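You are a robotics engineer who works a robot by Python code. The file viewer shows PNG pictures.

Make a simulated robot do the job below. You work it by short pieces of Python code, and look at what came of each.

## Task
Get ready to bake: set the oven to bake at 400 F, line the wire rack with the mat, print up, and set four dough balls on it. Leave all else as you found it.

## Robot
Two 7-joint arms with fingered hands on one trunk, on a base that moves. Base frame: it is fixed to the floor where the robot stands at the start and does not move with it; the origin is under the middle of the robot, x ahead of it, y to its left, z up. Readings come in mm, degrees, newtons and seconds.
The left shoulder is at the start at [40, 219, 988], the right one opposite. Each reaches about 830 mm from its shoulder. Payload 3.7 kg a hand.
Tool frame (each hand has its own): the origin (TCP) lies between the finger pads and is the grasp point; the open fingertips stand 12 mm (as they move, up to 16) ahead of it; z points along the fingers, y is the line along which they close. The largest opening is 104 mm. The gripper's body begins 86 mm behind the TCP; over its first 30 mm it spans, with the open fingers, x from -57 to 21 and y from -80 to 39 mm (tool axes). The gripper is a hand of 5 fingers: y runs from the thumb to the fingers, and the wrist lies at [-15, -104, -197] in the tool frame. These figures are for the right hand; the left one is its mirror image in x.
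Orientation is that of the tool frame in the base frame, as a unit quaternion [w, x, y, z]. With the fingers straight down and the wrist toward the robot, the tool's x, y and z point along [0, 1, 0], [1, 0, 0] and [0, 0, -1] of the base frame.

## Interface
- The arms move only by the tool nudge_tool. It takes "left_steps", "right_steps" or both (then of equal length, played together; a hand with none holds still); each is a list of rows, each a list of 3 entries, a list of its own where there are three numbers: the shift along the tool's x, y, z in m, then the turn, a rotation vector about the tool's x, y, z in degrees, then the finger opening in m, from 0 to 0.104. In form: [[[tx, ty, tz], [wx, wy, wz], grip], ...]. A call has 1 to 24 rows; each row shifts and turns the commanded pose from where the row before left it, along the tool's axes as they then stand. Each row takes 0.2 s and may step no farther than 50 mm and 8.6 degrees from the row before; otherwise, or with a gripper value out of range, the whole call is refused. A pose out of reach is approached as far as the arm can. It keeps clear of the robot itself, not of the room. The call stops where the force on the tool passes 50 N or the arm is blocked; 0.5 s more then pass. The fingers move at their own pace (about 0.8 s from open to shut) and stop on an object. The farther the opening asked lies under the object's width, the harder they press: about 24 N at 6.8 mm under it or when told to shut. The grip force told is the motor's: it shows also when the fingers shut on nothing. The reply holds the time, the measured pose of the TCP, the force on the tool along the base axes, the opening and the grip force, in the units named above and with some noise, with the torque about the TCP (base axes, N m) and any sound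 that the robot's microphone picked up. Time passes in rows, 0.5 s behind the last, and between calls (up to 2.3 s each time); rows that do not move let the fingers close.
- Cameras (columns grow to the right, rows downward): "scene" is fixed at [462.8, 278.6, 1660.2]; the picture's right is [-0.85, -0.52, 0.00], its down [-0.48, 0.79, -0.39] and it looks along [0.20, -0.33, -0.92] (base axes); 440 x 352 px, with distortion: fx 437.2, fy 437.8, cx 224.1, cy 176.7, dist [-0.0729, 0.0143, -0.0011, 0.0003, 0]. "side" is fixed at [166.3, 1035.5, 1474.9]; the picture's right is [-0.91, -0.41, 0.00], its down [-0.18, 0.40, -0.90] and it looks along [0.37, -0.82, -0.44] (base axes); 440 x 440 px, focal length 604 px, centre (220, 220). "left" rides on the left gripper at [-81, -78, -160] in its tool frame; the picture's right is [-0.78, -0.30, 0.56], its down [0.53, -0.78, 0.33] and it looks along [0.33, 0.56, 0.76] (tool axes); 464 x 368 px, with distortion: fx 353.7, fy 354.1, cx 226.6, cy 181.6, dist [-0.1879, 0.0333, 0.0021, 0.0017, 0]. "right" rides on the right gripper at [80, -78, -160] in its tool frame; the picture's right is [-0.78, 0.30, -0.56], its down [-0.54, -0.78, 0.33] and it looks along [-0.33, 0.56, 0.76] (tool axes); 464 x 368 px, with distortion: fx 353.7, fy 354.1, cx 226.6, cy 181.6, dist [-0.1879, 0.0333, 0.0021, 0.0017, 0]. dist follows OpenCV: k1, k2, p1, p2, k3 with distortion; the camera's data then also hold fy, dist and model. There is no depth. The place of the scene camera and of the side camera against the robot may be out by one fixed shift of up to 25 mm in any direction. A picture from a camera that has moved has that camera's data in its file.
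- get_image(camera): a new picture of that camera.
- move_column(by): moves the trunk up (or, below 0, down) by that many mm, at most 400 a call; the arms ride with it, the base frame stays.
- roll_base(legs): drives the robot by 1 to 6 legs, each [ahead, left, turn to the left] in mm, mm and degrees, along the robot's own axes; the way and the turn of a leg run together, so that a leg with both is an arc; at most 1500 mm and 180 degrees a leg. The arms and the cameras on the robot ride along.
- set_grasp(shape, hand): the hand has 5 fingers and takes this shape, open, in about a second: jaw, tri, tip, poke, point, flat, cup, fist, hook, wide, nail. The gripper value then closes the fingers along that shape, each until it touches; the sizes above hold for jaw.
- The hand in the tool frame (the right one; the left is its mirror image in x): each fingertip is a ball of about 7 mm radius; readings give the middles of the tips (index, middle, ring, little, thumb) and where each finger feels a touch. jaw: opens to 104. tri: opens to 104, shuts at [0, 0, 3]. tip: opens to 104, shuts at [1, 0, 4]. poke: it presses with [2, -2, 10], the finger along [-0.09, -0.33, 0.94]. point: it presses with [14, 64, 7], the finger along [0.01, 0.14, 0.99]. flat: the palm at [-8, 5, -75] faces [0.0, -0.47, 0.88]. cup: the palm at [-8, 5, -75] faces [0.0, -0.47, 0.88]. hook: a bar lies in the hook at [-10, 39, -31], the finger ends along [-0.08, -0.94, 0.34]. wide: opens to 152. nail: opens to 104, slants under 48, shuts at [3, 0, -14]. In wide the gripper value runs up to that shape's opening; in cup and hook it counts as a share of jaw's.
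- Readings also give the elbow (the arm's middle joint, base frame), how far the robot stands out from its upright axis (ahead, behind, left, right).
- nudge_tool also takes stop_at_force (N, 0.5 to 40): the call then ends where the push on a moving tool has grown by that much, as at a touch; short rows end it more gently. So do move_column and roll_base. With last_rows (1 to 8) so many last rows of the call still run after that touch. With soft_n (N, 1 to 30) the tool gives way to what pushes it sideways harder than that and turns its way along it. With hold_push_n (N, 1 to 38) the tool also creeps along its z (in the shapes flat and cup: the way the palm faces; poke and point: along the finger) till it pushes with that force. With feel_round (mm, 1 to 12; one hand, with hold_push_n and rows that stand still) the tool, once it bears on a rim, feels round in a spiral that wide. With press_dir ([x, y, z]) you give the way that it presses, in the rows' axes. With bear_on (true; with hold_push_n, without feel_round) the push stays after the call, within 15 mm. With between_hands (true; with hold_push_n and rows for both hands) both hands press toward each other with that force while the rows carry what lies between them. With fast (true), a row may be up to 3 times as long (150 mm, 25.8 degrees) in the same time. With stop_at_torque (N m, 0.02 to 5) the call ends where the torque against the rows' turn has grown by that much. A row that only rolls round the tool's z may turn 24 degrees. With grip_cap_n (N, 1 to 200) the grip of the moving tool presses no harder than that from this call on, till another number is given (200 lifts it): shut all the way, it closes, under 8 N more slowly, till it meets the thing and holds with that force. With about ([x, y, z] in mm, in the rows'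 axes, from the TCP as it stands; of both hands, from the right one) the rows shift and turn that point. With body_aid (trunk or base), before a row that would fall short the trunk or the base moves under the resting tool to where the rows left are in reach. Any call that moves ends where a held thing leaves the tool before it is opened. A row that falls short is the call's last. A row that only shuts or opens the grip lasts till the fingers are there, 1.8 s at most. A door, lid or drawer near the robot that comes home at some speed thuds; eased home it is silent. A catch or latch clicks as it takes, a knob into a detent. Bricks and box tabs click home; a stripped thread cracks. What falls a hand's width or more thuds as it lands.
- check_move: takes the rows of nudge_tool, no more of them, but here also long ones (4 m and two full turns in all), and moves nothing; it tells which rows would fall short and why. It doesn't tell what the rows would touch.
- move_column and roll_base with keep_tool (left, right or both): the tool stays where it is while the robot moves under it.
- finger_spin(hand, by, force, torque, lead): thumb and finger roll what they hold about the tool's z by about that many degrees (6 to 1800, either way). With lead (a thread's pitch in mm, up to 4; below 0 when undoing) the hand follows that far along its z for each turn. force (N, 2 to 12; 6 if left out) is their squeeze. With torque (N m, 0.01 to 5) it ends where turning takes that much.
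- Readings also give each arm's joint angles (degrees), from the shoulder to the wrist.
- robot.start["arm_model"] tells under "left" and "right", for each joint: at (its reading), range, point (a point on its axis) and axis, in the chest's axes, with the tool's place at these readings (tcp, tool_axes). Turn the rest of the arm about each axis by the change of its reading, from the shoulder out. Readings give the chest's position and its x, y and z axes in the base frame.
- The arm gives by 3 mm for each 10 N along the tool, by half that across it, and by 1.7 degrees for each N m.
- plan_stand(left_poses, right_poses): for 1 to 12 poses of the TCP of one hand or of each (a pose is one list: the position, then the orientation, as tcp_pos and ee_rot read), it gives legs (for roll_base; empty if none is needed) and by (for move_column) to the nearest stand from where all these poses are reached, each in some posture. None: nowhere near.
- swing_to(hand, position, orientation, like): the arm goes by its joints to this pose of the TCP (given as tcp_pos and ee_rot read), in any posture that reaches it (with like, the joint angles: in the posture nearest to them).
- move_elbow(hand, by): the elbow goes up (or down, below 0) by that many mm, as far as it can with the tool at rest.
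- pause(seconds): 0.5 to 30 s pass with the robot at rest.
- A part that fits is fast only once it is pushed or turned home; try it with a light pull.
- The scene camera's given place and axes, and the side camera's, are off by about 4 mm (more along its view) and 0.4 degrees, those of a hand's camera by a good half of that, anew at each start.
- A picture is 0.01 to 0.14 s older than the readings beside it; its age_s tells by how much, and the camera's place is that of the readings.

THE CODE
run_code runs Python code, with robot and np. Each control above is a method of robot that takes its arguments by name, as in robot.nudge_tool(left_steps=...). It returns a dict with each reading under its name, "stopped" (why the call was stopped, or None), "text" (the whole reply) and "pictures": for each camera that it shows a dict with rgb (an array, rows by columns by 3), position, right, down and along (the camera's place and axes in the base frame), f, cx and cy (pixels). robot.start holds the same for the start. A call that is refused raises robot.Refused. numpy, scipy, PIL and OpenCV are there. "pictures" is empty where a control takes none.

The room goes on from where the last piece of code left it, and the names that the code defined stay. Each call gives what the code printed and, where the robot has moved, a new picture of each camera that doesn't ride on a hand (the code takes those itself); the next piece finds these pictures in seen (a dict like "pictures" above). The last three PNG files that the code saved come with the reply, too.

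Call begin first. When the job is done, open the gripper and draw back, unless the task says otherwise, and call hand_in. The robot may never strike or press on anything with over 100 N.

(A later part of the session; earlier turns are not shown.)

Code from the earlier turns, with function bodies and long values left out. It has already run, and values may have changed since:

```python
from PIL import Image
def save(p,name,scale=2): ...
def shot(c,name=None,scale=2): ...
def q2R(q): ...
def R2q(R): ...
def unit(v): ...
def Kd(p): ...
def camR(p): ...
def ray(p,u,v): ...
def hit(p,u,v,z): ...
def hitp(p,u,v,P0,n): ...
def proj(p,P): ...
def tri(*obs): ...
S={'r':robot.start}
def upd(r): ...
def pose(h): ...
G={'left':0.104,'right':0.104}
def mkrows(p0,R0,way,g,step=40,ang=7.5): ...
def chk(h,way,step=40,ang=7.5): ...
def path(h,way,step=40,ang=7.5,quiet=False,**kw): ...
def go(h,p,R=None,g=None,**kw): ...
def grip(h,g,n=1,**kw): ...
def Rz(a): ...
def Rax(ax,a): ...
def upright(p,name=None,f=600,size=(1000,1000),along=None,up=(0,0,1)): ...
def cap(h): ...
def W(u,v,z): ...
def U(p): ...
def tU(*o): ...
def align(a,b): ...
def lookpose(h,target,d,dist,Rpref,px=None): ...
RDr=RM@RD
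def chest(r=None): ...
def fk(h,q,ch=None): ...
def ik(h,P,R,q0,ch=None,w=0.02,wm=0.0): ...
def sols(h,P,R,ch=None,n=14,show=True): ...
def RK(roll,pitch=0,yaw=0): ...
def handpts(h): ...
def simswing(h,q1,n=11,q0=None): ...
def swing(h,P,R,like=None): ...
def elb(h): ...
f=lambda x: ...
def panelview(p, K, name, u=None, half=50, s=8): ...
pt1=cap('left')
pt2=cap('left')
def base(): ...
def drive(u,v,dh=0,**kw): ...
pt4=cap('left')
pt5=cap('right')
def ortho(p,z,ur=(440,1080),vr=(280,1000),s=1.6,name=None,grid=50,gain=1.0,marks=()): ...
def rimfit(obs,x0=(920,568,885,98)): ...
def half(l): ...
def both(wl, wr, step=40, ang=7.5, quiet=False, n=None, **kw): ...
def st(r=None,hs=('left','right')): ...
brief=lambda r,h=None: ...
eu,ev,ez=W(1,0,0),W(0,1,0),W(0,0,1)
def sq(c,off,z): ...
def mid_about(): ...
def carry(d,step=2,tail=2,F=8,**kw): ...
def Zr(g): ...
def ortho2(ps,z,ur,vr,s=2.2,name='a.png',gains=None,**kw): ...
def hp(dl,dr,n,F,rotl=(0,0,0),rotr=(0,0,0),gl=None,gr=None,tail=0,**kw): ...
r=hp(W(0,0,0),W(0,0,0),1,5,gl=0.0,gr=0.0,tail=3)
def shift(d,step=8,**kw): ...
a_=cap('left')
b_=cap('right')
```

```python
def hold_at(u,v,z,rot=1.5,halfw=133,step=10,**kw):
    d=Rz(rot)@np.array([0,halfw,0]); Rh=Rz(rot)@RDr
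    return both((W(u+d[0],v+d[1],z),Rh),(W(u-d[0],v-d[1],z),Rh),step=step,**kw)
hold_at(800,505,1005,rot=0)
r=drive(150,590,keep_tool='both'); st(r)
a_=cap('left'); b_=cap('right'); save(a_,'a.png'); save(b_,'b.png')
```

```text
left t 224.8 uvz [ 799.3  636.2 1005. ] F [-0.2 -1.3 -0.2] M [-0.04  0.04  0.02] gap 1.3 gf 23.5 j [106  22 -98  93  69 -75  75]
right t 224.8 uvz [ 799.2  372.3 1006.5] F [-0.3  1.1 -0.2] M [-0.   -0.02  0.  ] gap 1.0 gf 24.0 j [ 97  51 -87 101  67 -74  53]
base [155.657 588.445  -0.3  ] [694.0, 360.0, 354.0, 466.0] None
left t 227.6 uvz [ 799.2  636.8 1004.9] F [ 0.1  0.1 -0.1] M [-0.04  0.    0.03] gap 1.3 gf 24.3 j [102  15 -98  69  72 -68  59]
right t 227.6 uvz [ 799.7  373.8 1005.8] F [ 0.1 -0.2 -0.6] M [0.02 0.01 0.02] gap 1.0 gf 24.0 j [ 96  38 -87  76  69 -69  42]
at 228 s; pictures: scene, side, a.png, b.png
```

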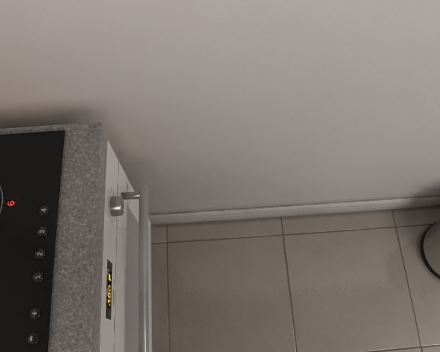

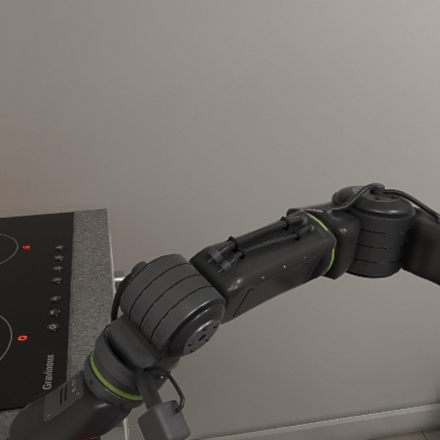

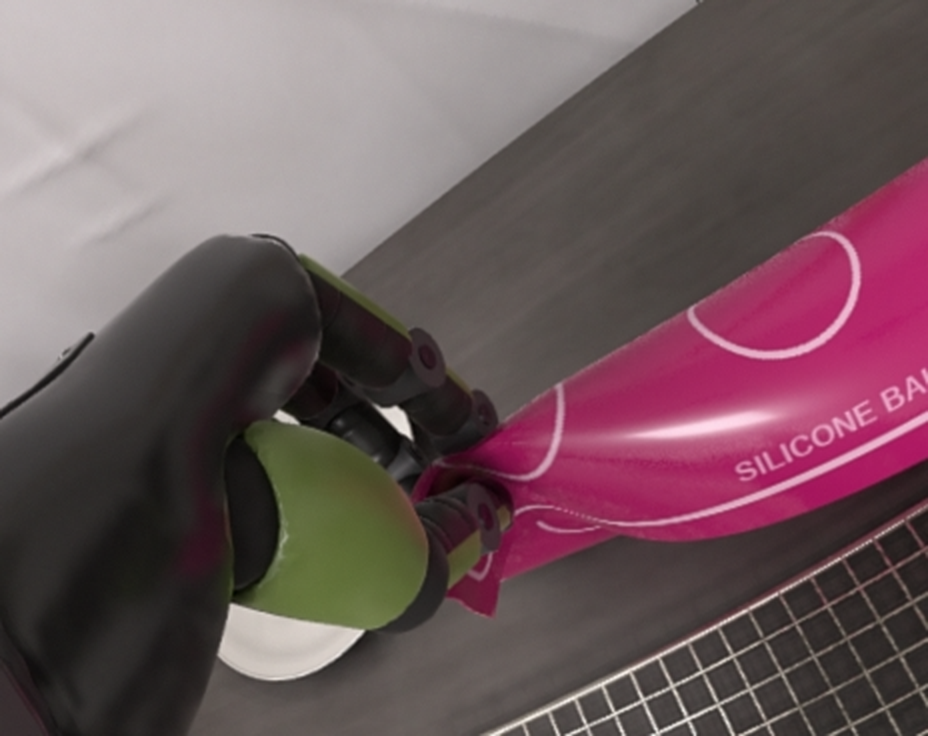

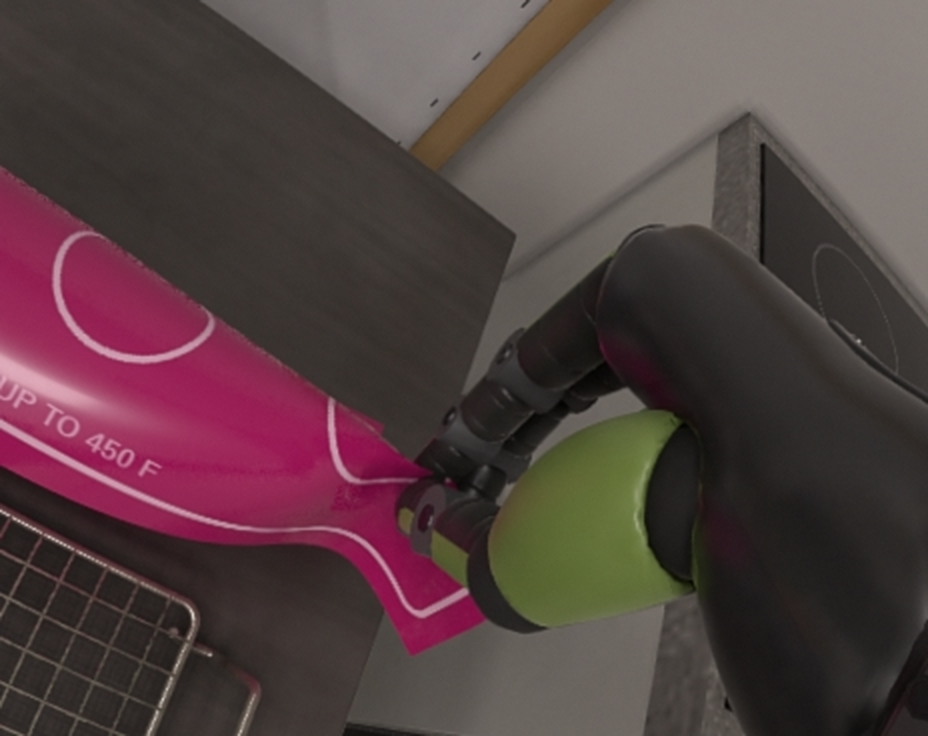

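```python
print(U(hit(b_,382/2,425/2,861)))
for uv in [(500,580),(615,535),(560,528),(540,520)]: print(U(hit(a_,uv[0]/2,uv[1]/2,861)),U(hit(a_,uv[0]/2,uv[1]/2,900)))
print(U(a_['position']))
def crop(p,box,name,s=6,gain=1.0):
    im=Image.fromarray(np.clip(p['rgb']*float(gain),0,255).astype(np.uint8)).crop(box); im.resize((im.width*s,im.height*s),Image.LANCZOS).save(name)
crop(a_,(200,200,360,330),'a.png'); crop(b_,(130,170,290,330),'b.png',gain=1.6)
```

```text
[886.09  347.195 861.   ]
[820.98  705.388 861.   ] [808.093 686.21  900.   ]
[813.908 643.879 861.   ] [801.933 632.633 900.   ]
[829.447 666.814 861.   ] [815.468 652.611 900.   ]
[837.804 674.633 861.   ] [822.747 659.422 900.   ]
[ 721.059  556.683 1163.4  ]
at 228 s; pictures: a.png, b.png
```

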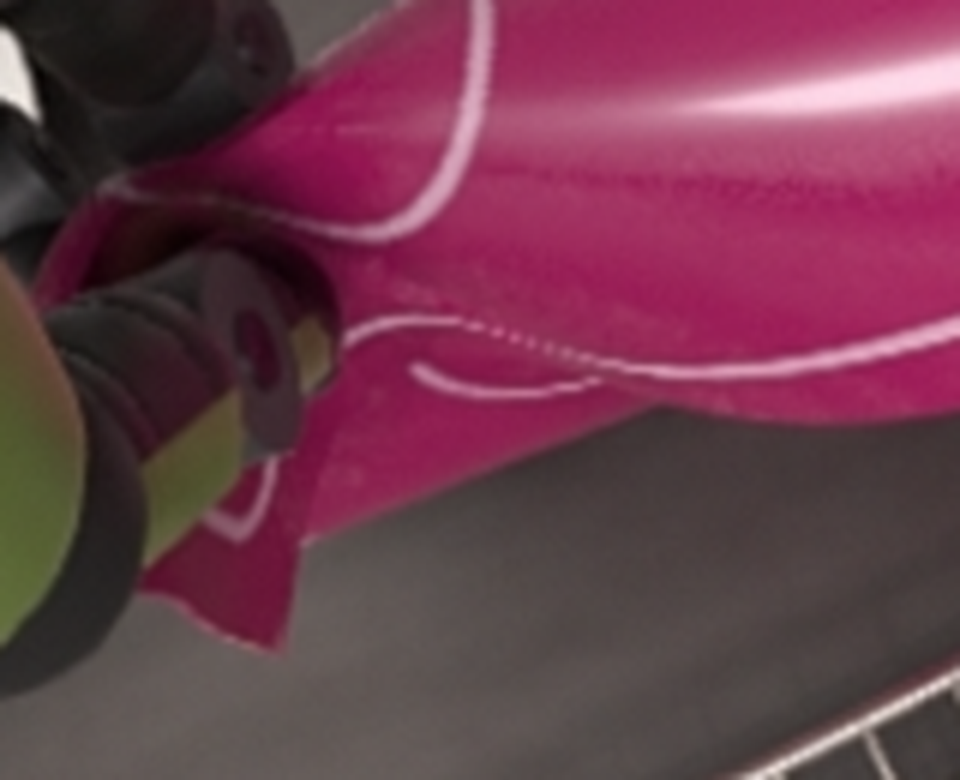

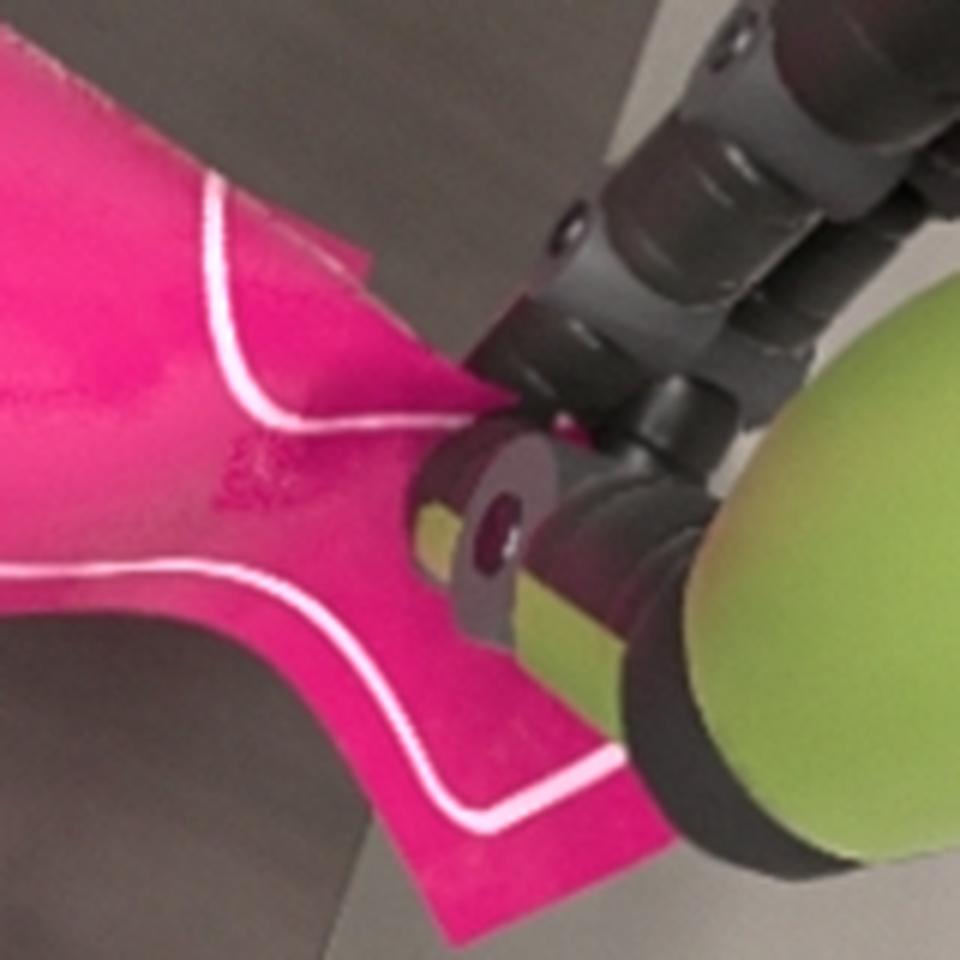

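```python
hold_at(775,530,1015,rot=0.5,halfw=132)
hold_at(755,578,1018,rot=1.5,halfw=132)
hold_at(700,577,1000,halfw=132,step=8)
hold_at(650,576,960,halfw=132,step=8)
a_=cap('left'); b_=cap('right'); save(a_,'a.png'); save(b_,'b.png')
```

```text
left t 229.0 uvz [ 774.5  662.4 1015. ] F [ 0.7  0.3 -0.5] M [-0.03 -0.03  0.01] gap 1.3 gf 24.0 j [104  22 -97  78  71 -71  62]
right t 229.0 uvz [ 775.4  399.3 1015.2] F [-0.1 -0.3 -0.8] M [ 0.02 -0.01  0.  ] gap 1.0 gf 23.8 j [ 97  38 -86  84  68 -72  47]
left t 230.9 uvz [ 751.3  708.6 1018.3] F [ 0.   0.7 -0.4] M [0.02 0.02 0.01] gap 1.3 gf 23.8 j [106  31 -98  88  71 -72  63]
right t 230.9 uvz [ 759.4  444.7 1019.9] F [ 0.1 -0.4 -0.6] M [ 0.    0.02 -0.04] gap 1.0 gf 23.7 j [ 97  34 -86  86  67 -75  52]
left t 233.1 uvz [696.7 711.2 999.1] F [ 0.1 -1.2  0.1] M [ 0.03 -0.01  0.  ] gap 1.3 gf 23.2 j [107  37 -99 104  67 -74  74]
right t 233.1 uvz [702.3 445.4 998.2] F [0.2 0.5 0.2] M [ 0.02 -0.   -0.02] gap 1.0 gf 23.9 j [ 97  40 -88 102  64 -78  63]
left t 235.3 uvz [646.7 706.1 959.8] F [-0.6 -0.4  0.1] M [-0.05 -0.03  0.02] gap 1.3 gf 23.8 j [ 104   39 -102  116   61  -76   84]
right t 235.3 uvz [653.7 445.6 958.3] F [ 0.4 -0.9 -0.4] M [ 0.02 -0.03 -0.03] gap 1.0 gf 23.8 j [ 93  45 -89 115  59 -79  71]
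at 235 s; pictures: scene, side, a.png, b.png
```

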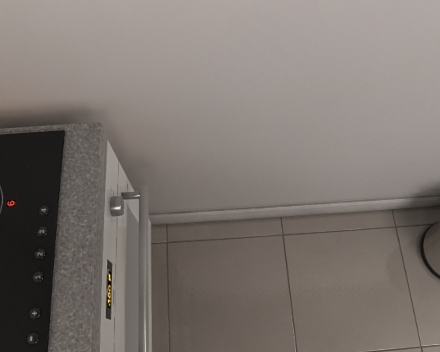

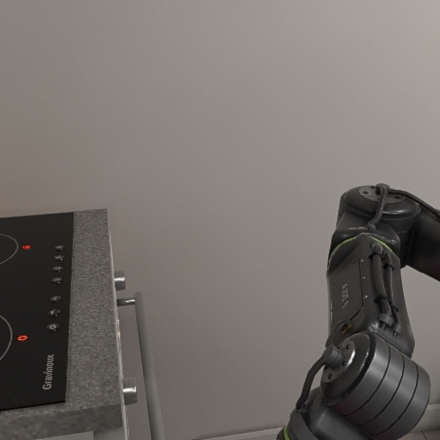

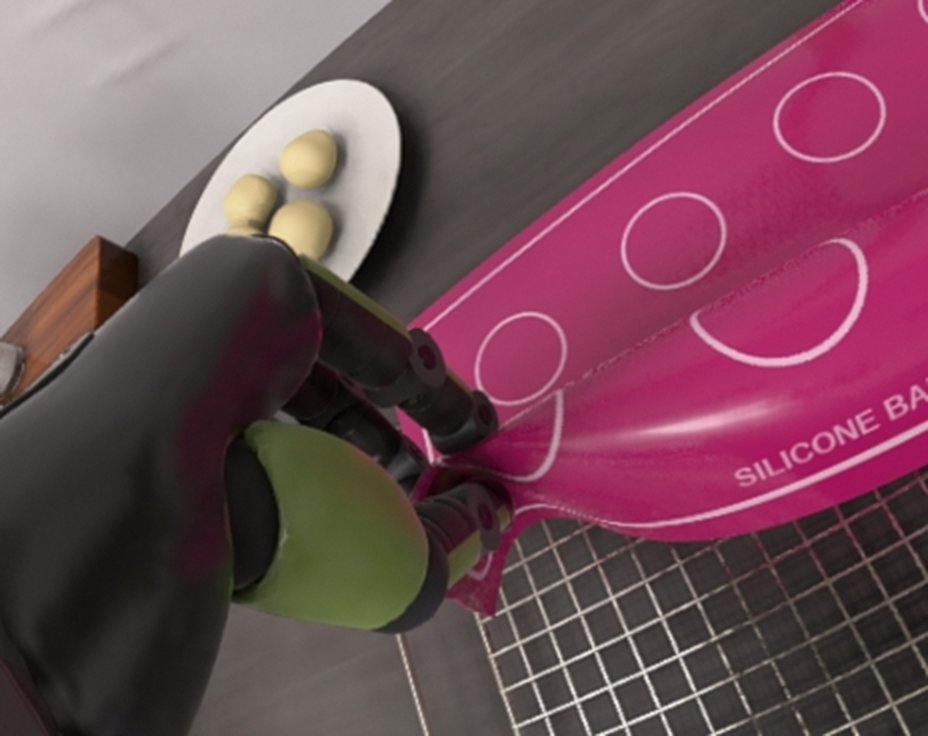

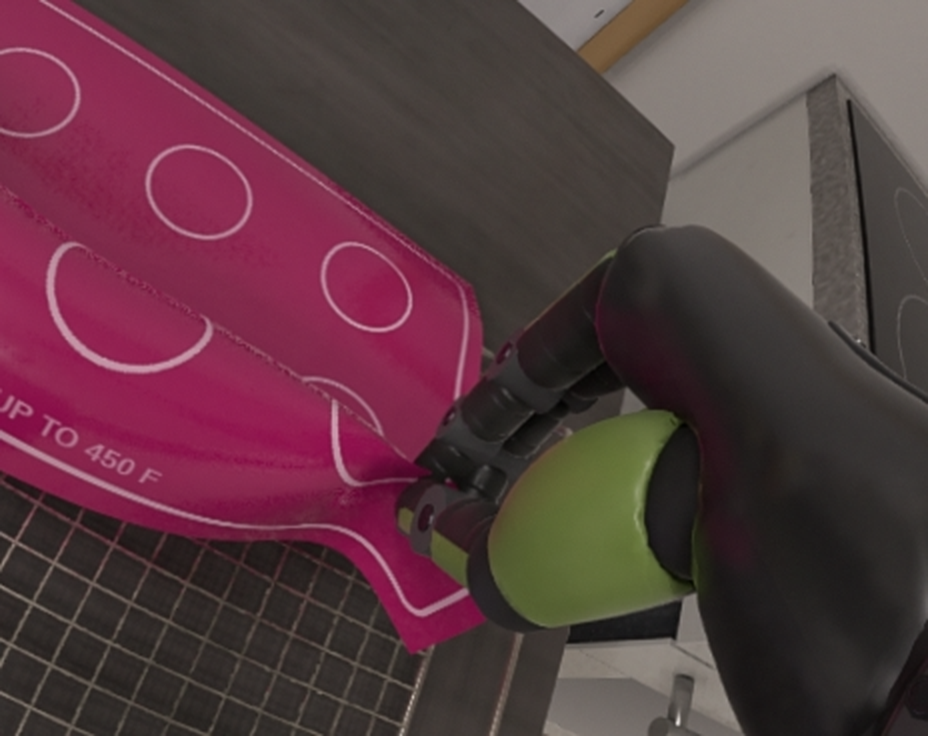

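```python
hold_at(610,575,930,halfw=132,step=6)
a_=cap('left'); b_=cap('right'); ortho2([a_,b_],885,(440,830),(330,820),s=2.2,gains=(1,1.4),name='a.png')
```

```text
left t 238.2 uvz [605.3 708.  931.2] F [ 0.3 -0.2  0.4] M [ 0.01  0.01 -0.01] gap 1.3 gf 24.2 j [ 101   41 -104  125   56  -79   91]
right t 238.2 uvz [612.  442.6 931.6] F [-0.3  0.1 -0.3] M [ 0.03 -0.01 -0.01] gap 1.0 gf 24.0 j [ 91  49 -92 124  54 -79  78]
at 238 s; pictures: scene, side, a.png
```

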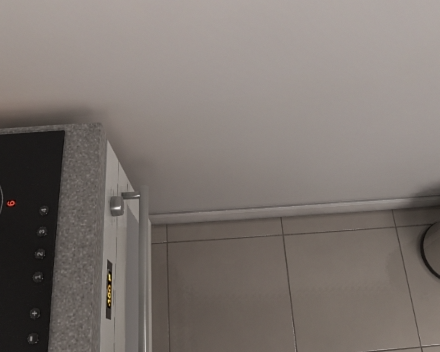

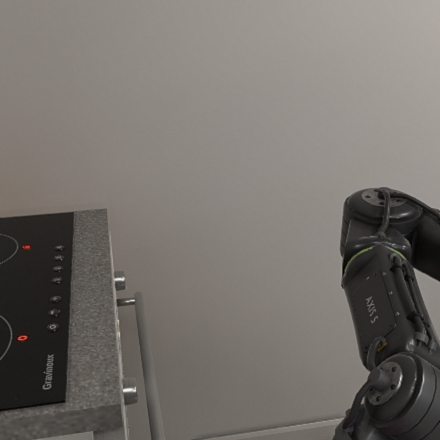

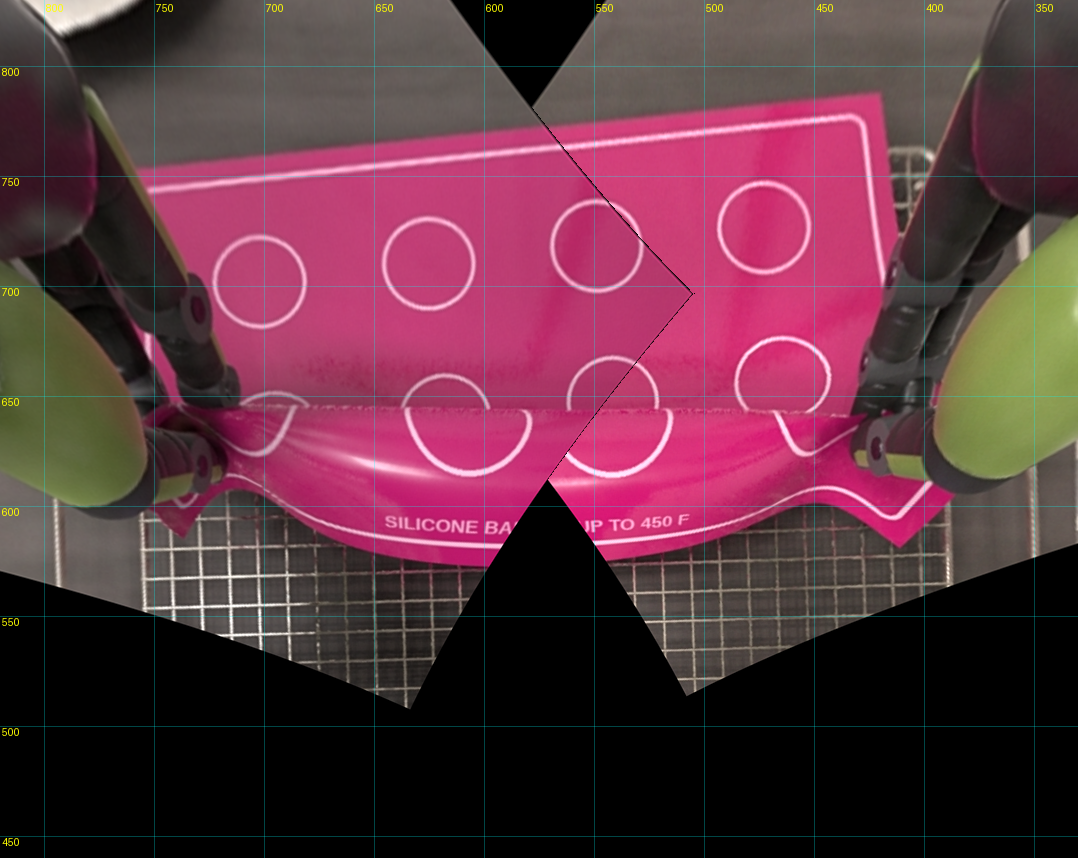

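```python
hold_at(583,570,912,rot=-2.8,halfw=132,step=4,ang=0.7)
a_=cap('left'); b_=cap('right'); ortho2([a_,b_],885,(440,830),(330,820),s=2.2,gains=(1,1.4),name='a.png')
```

```text
left t 240.9 uvz [589.6 701.5 911.5] F [ 0.3 -0.2  0.9] M [ 0.01 -0.02  0.02] gap 1.3 gf 24.5 j [  99   41 -106  128   51  -77   92]
right t 240.9 uvz [578.  436.8 911.6] F [-0.7  1.1  0. ] M [ 0.   -0.01 -0.01] gap 1.0 gf 23.9 j [ 87  50 -93 132  48 -84  87]
at 241 s; pictures: scene, side, a.png
```

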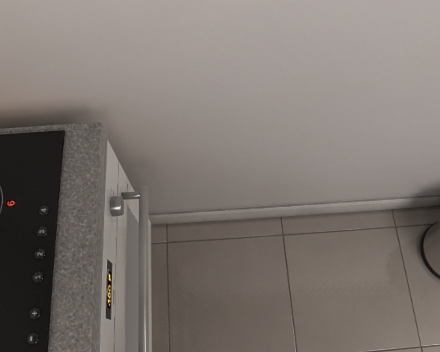

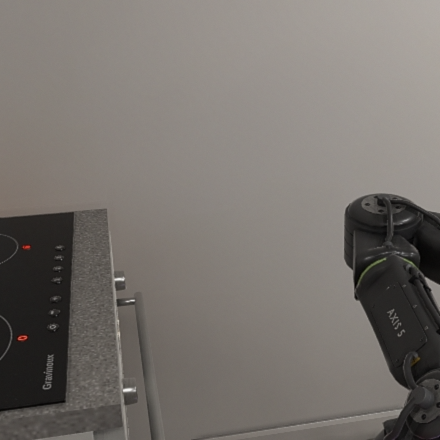

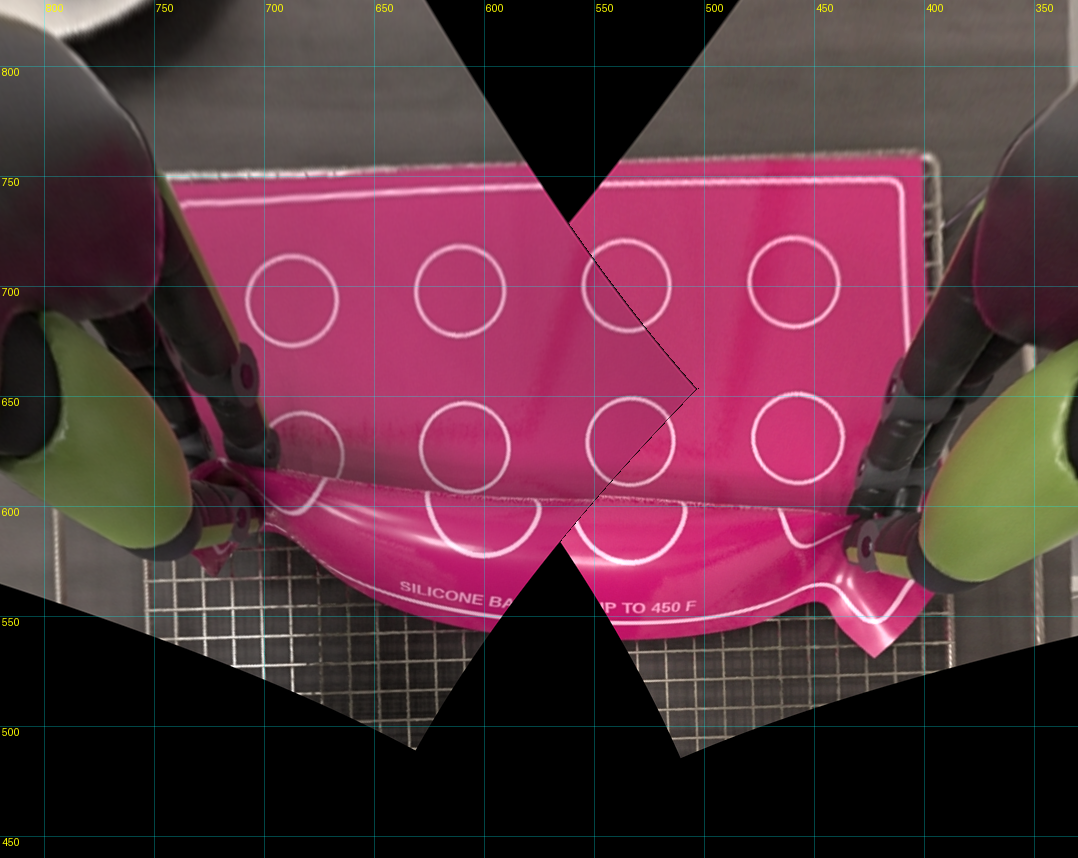

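```python
hold_at(577,570,914,rot=-2.8,halfw=132,step=3)
Lp,Rp=pose('left')[0],pose('right')[0]
both((Lp+W(-6,0,0),None,0.035),(Rp+W(-6,0,0),None,0.035),n=4)
both((Lp+W(-22,0,4),None,0.09),(Rp+W(-22,0,4),None,0.09),n=5)
a_=cap('left'); b_=cap('right'); ortho2([a_,b_],885,(440,830),(330,820),s=2.2,gains=(1,1.4),name='a.png'); save(a_,'b.png'); save(b_,'c.png')
```

```text
left t 242.4 uvz [583.4 700.8 914.4] F [ 0.1  0.4 -0.5] M [-0.01 -0.01 -0.02] gap 1.3 gf 23.5 j [  99   42 -105  129   52  -77   92]
right t 242.4 uvz [570.2 438.1 913.8] F [ 0.1 -0.1  0. ] M [-0.02  0.03  0.  ] gap 1.0 gf 24.1 j [ 88  50 -93 133  49 -86  88]
left t 243.2 uvz [583.7 702.  914.9] F [0.4 0.1 0.5] M [-0.01 -0.02  0.  ] gap 34.2 gf 0.1 j [  99   42 -105  129   52  -77   92]
right t 243.2 uvz [570.2 437.6 913.7] F [-0.1 -0.1  0.2] M [-0.03 -0.01  0.01] gap 0.0 gf 0.0 j [ 88  50 -93 133  49 -86  88]
  STOP: stopped in row 2 (right hand): the force on the tool passed its limit at 69 N (the readings are from after the stop); the commanded pose is now the measured one {'stopped in row 2 (right hand)': 'the force on the tool passed its limit at 69 N (the readings are from after the stop); the commanded pose is now the measured one'}
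left t 244.8 uvz [562.2 699.9 918.6] F [0.5 0.4 1.2] M [-0.04  0.   -0.03] gap 90.0 gf 0.1 j [  99   42 -105  133   52  -80   95]
right t 244.8 uvz [547.7 439.7 917.5] F [-0.3 -0.3 -0.2] M [0.   0.02 0.01] gap 91.6 gf 0.0 j [ 88  50 -92 138  49 -89  91]
at 245 s; hardest force stop 69 N; pictures: scene, side, a.png, b.png, c.png
```

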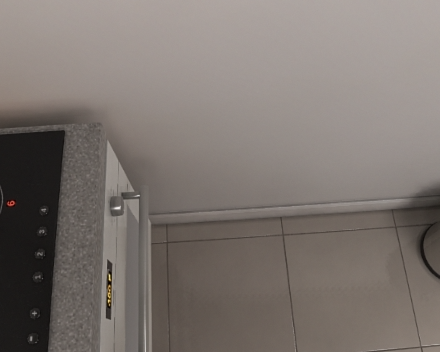

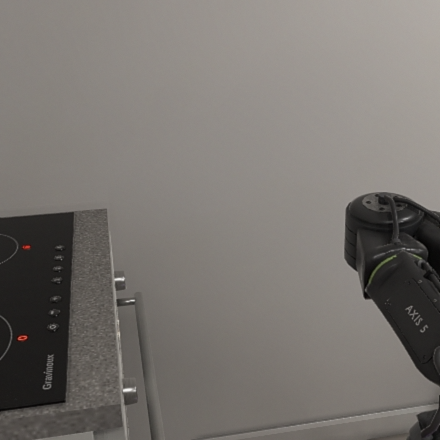

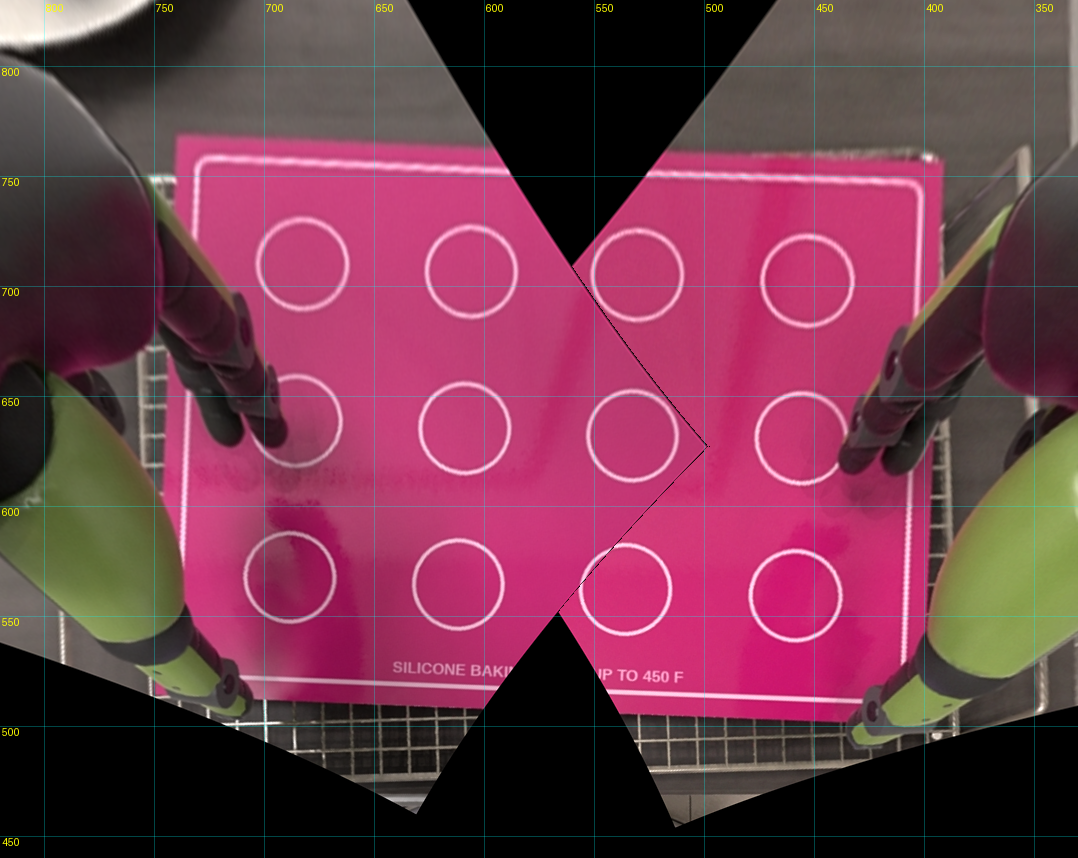

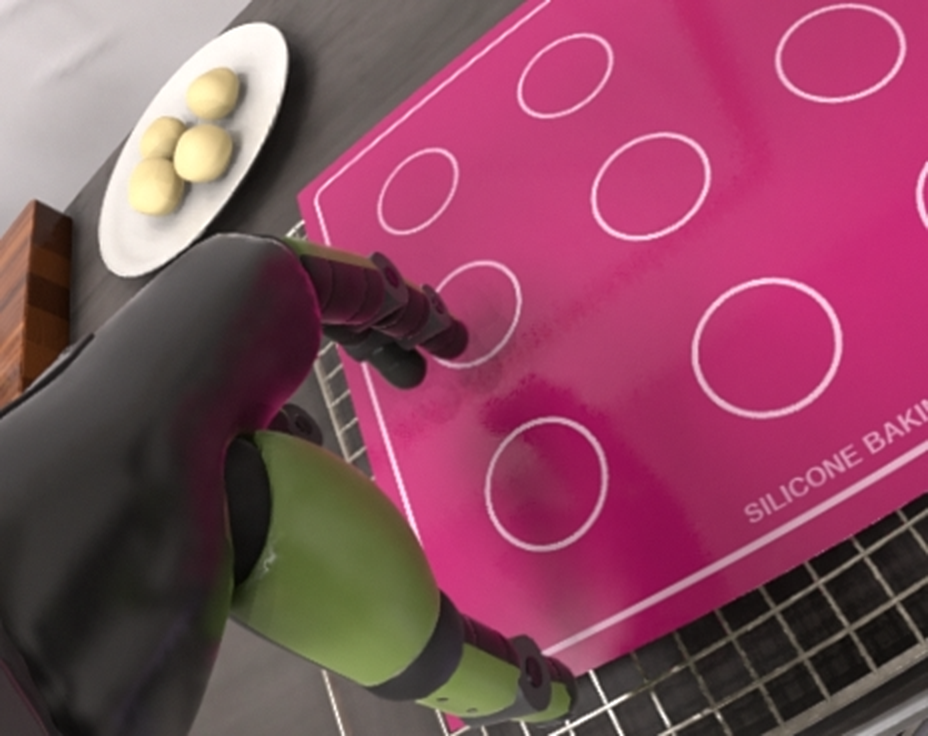

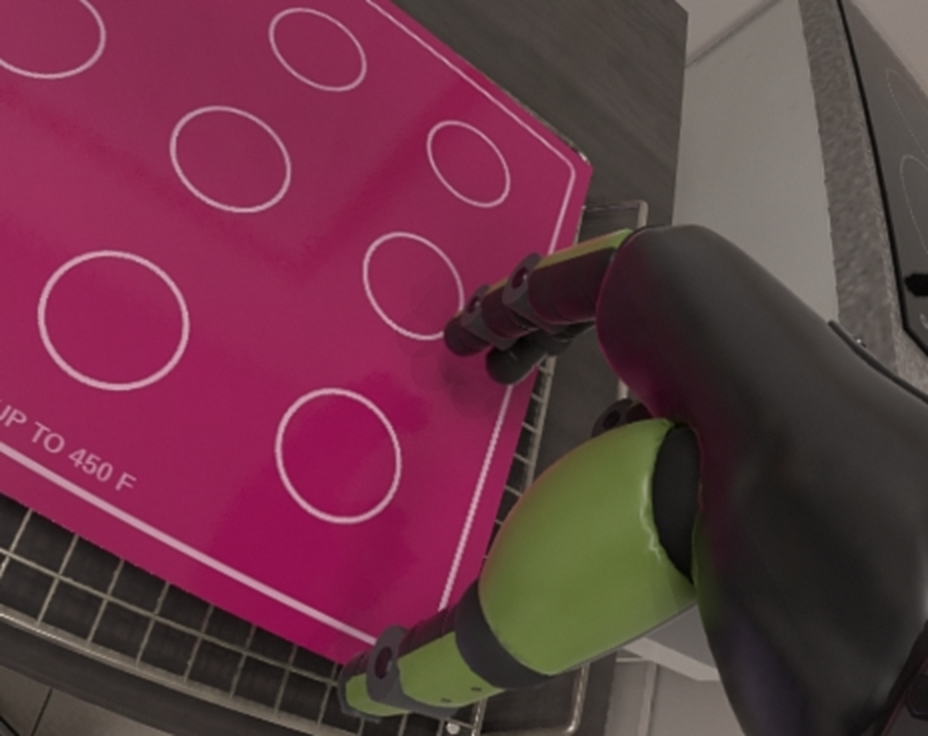

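```python
both((W(635,690,915),RDr,0.06),(W(630,450,915),RDr,0.06))
r=upd(robot.pause(seconds=0.6))
both((W(635,690,896),None),(W(630,450,896),None),step=3,stop_at_force=2)
r=hp(W(0,0,0),W(0,0,0),10,1.5)
a_=cap('left'); b_=cap('right'); ortho2([a_,b_],884,(440,830),(330,820),s=2.2,gains=(1,1.4),name='a.png')
```

```text
left t 246.1 uvz [634.1 689.5 914.5] F [ 0.2 -0.3 -0.3] M [0.01 0.03 0.  ] gap 60.2 gf 0.1 j [  97   37 -104  117   53  -76   89]
right t 246.1 uvz [630.2 450.6 917.3] F [ 0.7 -0.5  0.3] M [0.02 0.01 0.01] gap 59.4 gf 0.1 j [ 86  46 -91 120  50 -79  78]
left t 248.6 uvz [634.9 690.7 896.8] F [ 0.2  0.7 -0.4] M [-0.01 -0.02  0.02] gap 60.2 gf 0.1 j [  95   37 -105  117   50  -74   90]
right t 248.6 uvz [629.9 448.7 895.7] F [ 0.3 -0.6  1.5] M [ 0.01 -0.02 -0.01] gap 59.5 gf 0.0 j [ 84  46 -92 120  46 -78  79]
left t 250.8 uvz [636.1 688.5 896.4] F [ 0.2 -0.   1.5] M [ 0.02 -0.03  0.03] gap 61.0 gf 0.1 j [  95   37 -105  117   50  -74   90]
right t 250.8 uvz [629.6 448.6 895.7] F [-0.1  0.3  1.5] M [-0.03 -0.03  0.  ] gap 60.2 gf 0.1 j [ 84  46 -92 120  46 -78  79]
at 251 s; pictures: scene, side, a.png
```

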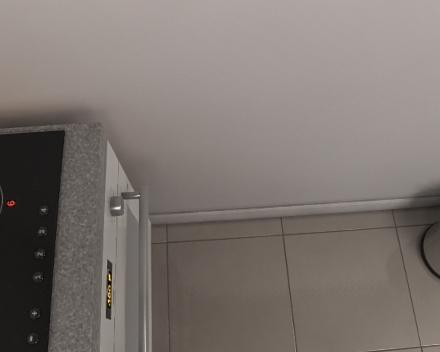

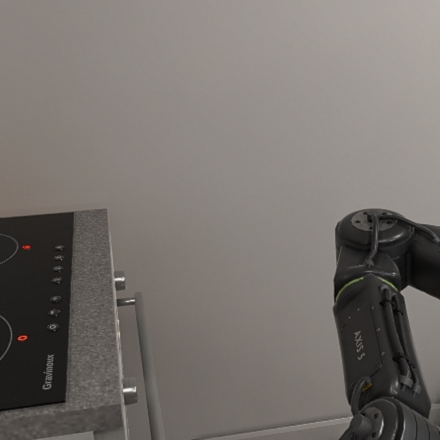

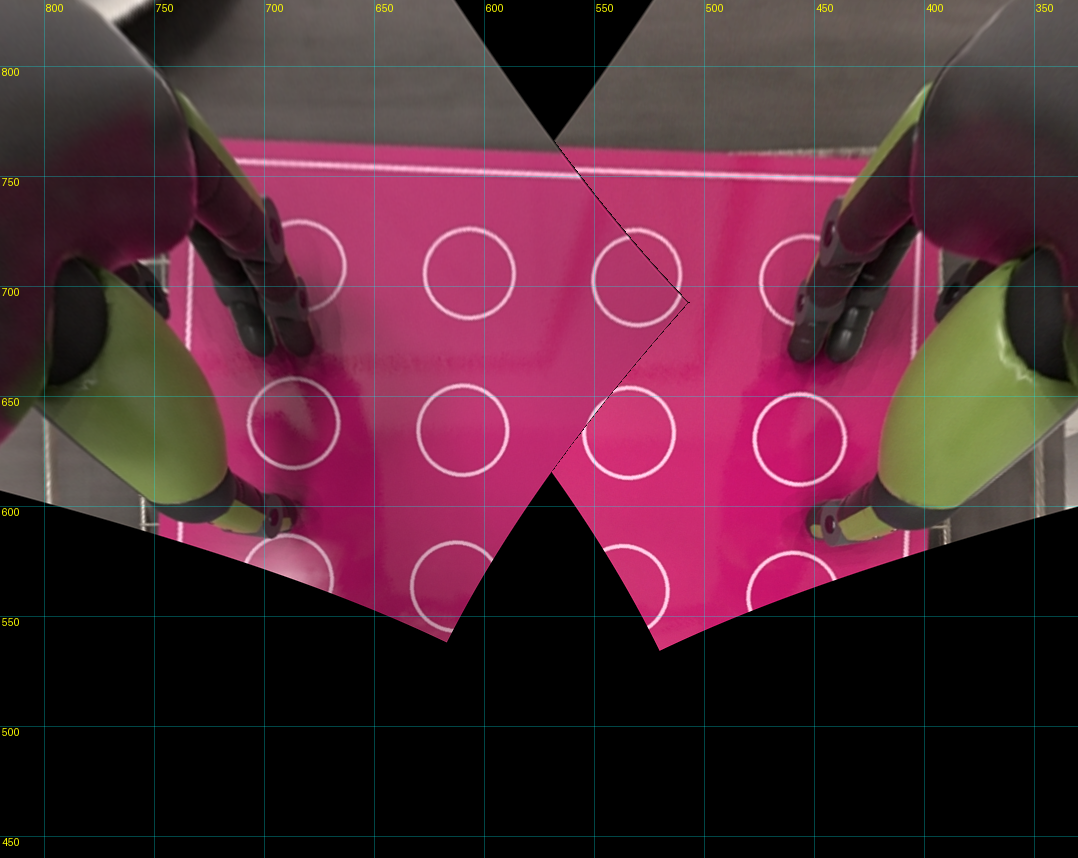

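```python
r=hp(W(-8,1,0),W(-4,1,0),6,1.5,rotl=ez*1.1,rotr=ez*1.1,tail=1)
a_=cap('left'); b_=cap('right'); ortho2([a_,b_],884,(440,830),(330,820),s=2.2,gains=(1,1.4),name='a.png')
```

```text
left t 252.7 uvz [627.3 691.2 895.1] F [ 0.6 -0.7  2.7] M [ 0.05 -0.06  0.  ] gap 58.5 gf 0.0 j [  94   37 -105  118   49  -76   92]
right t 252.7 uvz [625.3 450.5 895.6] F [0.4 0.1 0.5] M [-0.03 -0.01 -0.05] gap 60.8 gf 0.0 j [ 84  46 -92 120  47 -77  79]
at 253 s; pictures: scene, side, a.png
```

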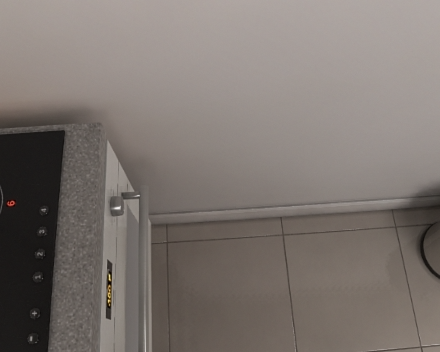

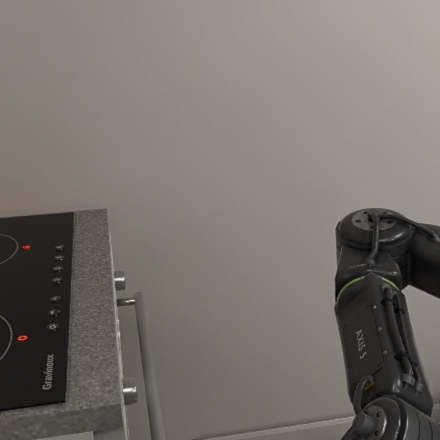

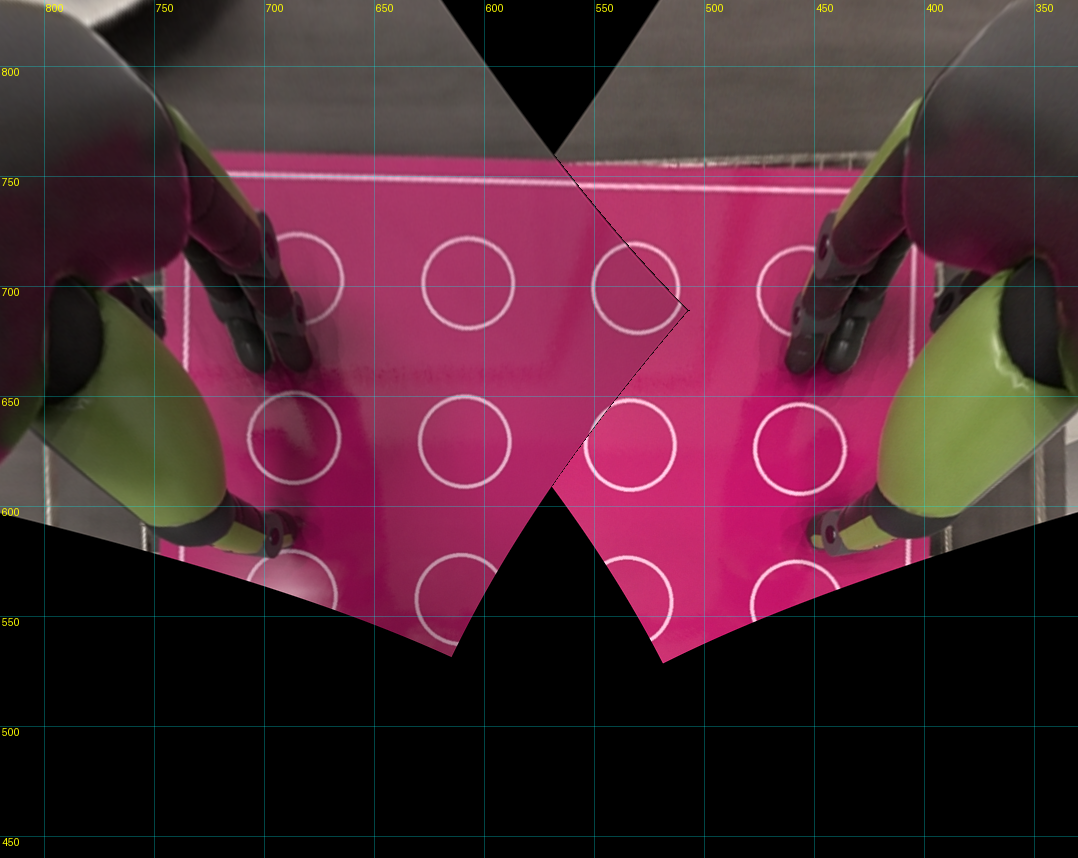

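```python
r=hp(W(-17,2,0),W(-4.5,2,0),12,1.5,rotl=ez*2.8,rotr=ez*2.8,tail=2)
shift(W(0,0,20),step=5)
both((W(560,720,1010),Rz(-20)@RDr),(W(560,430,1010),Rz(20)@RDr))
a_=cap('left'); b_=cap('right'); ortho2([a_,b_],884,(440,830),(330,820),s=2.2,gains=(1,1.4),name='a.png')
```

```text
left t 256.0 uvz [610.2 693.  895.6] F [-0.1  0.5  1.6] M [ 0.04 -0.01  0.03] gap 60.7 gf 0.1 j [  94   37 -104  122   49  -80   96]
right t 256.0 uvz [620.7 452.7 896. ] F [ 0.1 -0.1  0.3] M [-0.04  0.01 -0.03] gap 60.2 gf 0.0 j [ 84  47 -92 122  47 -76  76]
left t 257.1 uvz [611.6 693.3 914.2] F [ 0.4 -0.1  0. ] M [-0.03 -0.02  0.  ] gap 61.6 gf 0.0 j [  96   37 -102  122   52  -81   95]
right t 257.1 uvz [620.6 452.6 915.1] F [0.3 0.6 0. ] M [0.01 0.04 0.02] gap 60.2 gf 0.1 j [ 86  47 -90 122  50 -77  75]
left t 259.0 uvz [ 557.9  720.7 1008.8] F [-0.5 -0.2 -0.7] M [ 0.02 -0.    0.01] gap 61.6 gf 0.0 j [107  54 -93 133  72 -73  64]
right t 259.0 uvz [ 559.   430.1 1012. ] F [ 0.1  0.2 -0.4] M [0.03 0.   0.01] gap 60.2 gf 0.1 j [ 96  59 -80 132  72 -77  55]
at 259 s; pictures: scene, side, a.png
```

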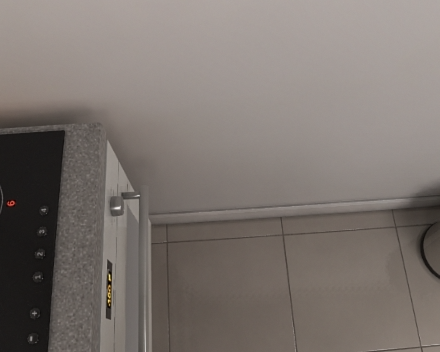

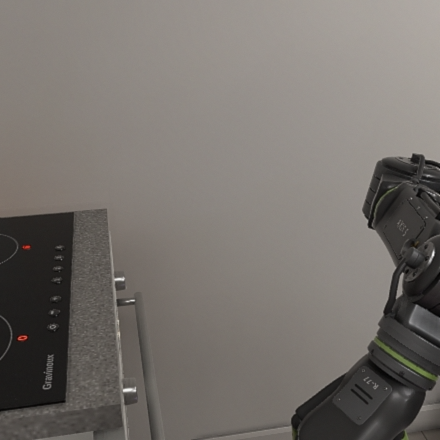

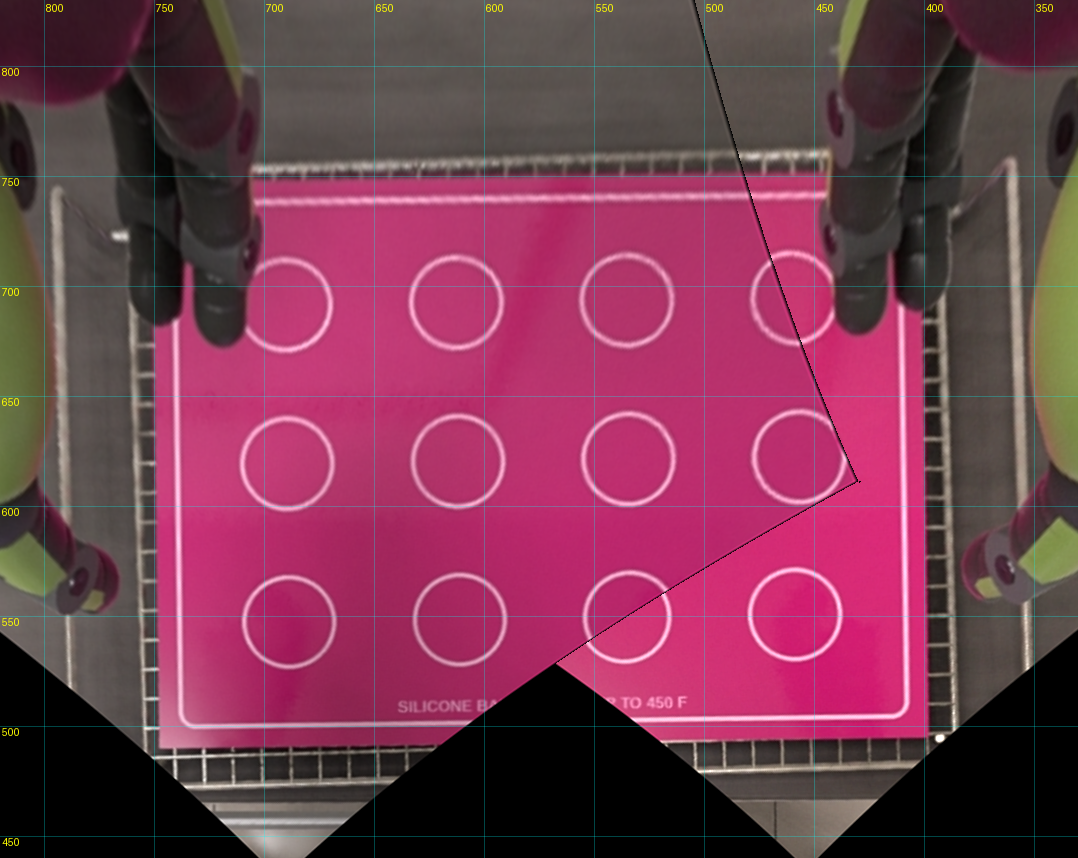

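```python
both((W(600,760,1040),RDr,0.056),(W(580,400,1050),RDr,0.104))
for h in('left','right'): r=upd(robot.set_grasp(shape='tip',hand=h))
G['left']=G['right']=0.104
drive(238,700)
PC2=W(921,818,884)
Pa_,Ra_=lookpose('left',PC2,W(0.45,-0.25,-0.85),290,Rz(-40)@RDr,px=(310,170))
Pb_,Rb_=lookpose('left',PC2,W(0.55,0.35,-0.75),290,Rz(15)@RDr,px=(310,170))
print(U(Pa_),U(Pb_)); print(chk('left',[(Pa_,Ra_),(Pb_,Rb_)]).split('\n')[0])
go('left',Pa_,Ra_); v1=cap('left'); save(v1,'a.png')
go('left',Pb_,Rb_); v2=cap('left'); save(v2,'b.png')
```

```text
left t 260.7 uvz [ 600.   760.4 1039.9] F [0.2 0.2 0.5] M [0.05 0.02 0.03] gap 55.9 gf 0.0 j [111  52 -92 124  74 -84  73]
right t 260.7 uvz [ 581.1  400.  1047.7] F [ 0.6 -0.2  0.1] M [-0.    0.01 -0.02] gap 97.0 gf 0.0 j [102  57 -78 127  74 -90  69]
base [230.678 704.784  -0.4  ] [514.0, 363.0, 520.0, 539.0] None
[900.2   897.029 971.525] [833.297 832.129 964.296]
every row is in reach
left t 266.7 uvz [901.  899.1 972.5] F [ 0.  -0.5 -0.2] M [ 0.    0.   -0.01] gap 96.2 gf 0.1 j [ 91  33 -84  56 100 -61 -20]
left t 269.5 uvz [833.9 829.3 963.5] F [1.1 0.2 0.2] M [-0.02  0.01  0.03] gap 96.1 gf 0.0 j [  99   28 -101   95   50  -83   88]
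at 270 s; pictures: scene, side, a.png, b.png
```

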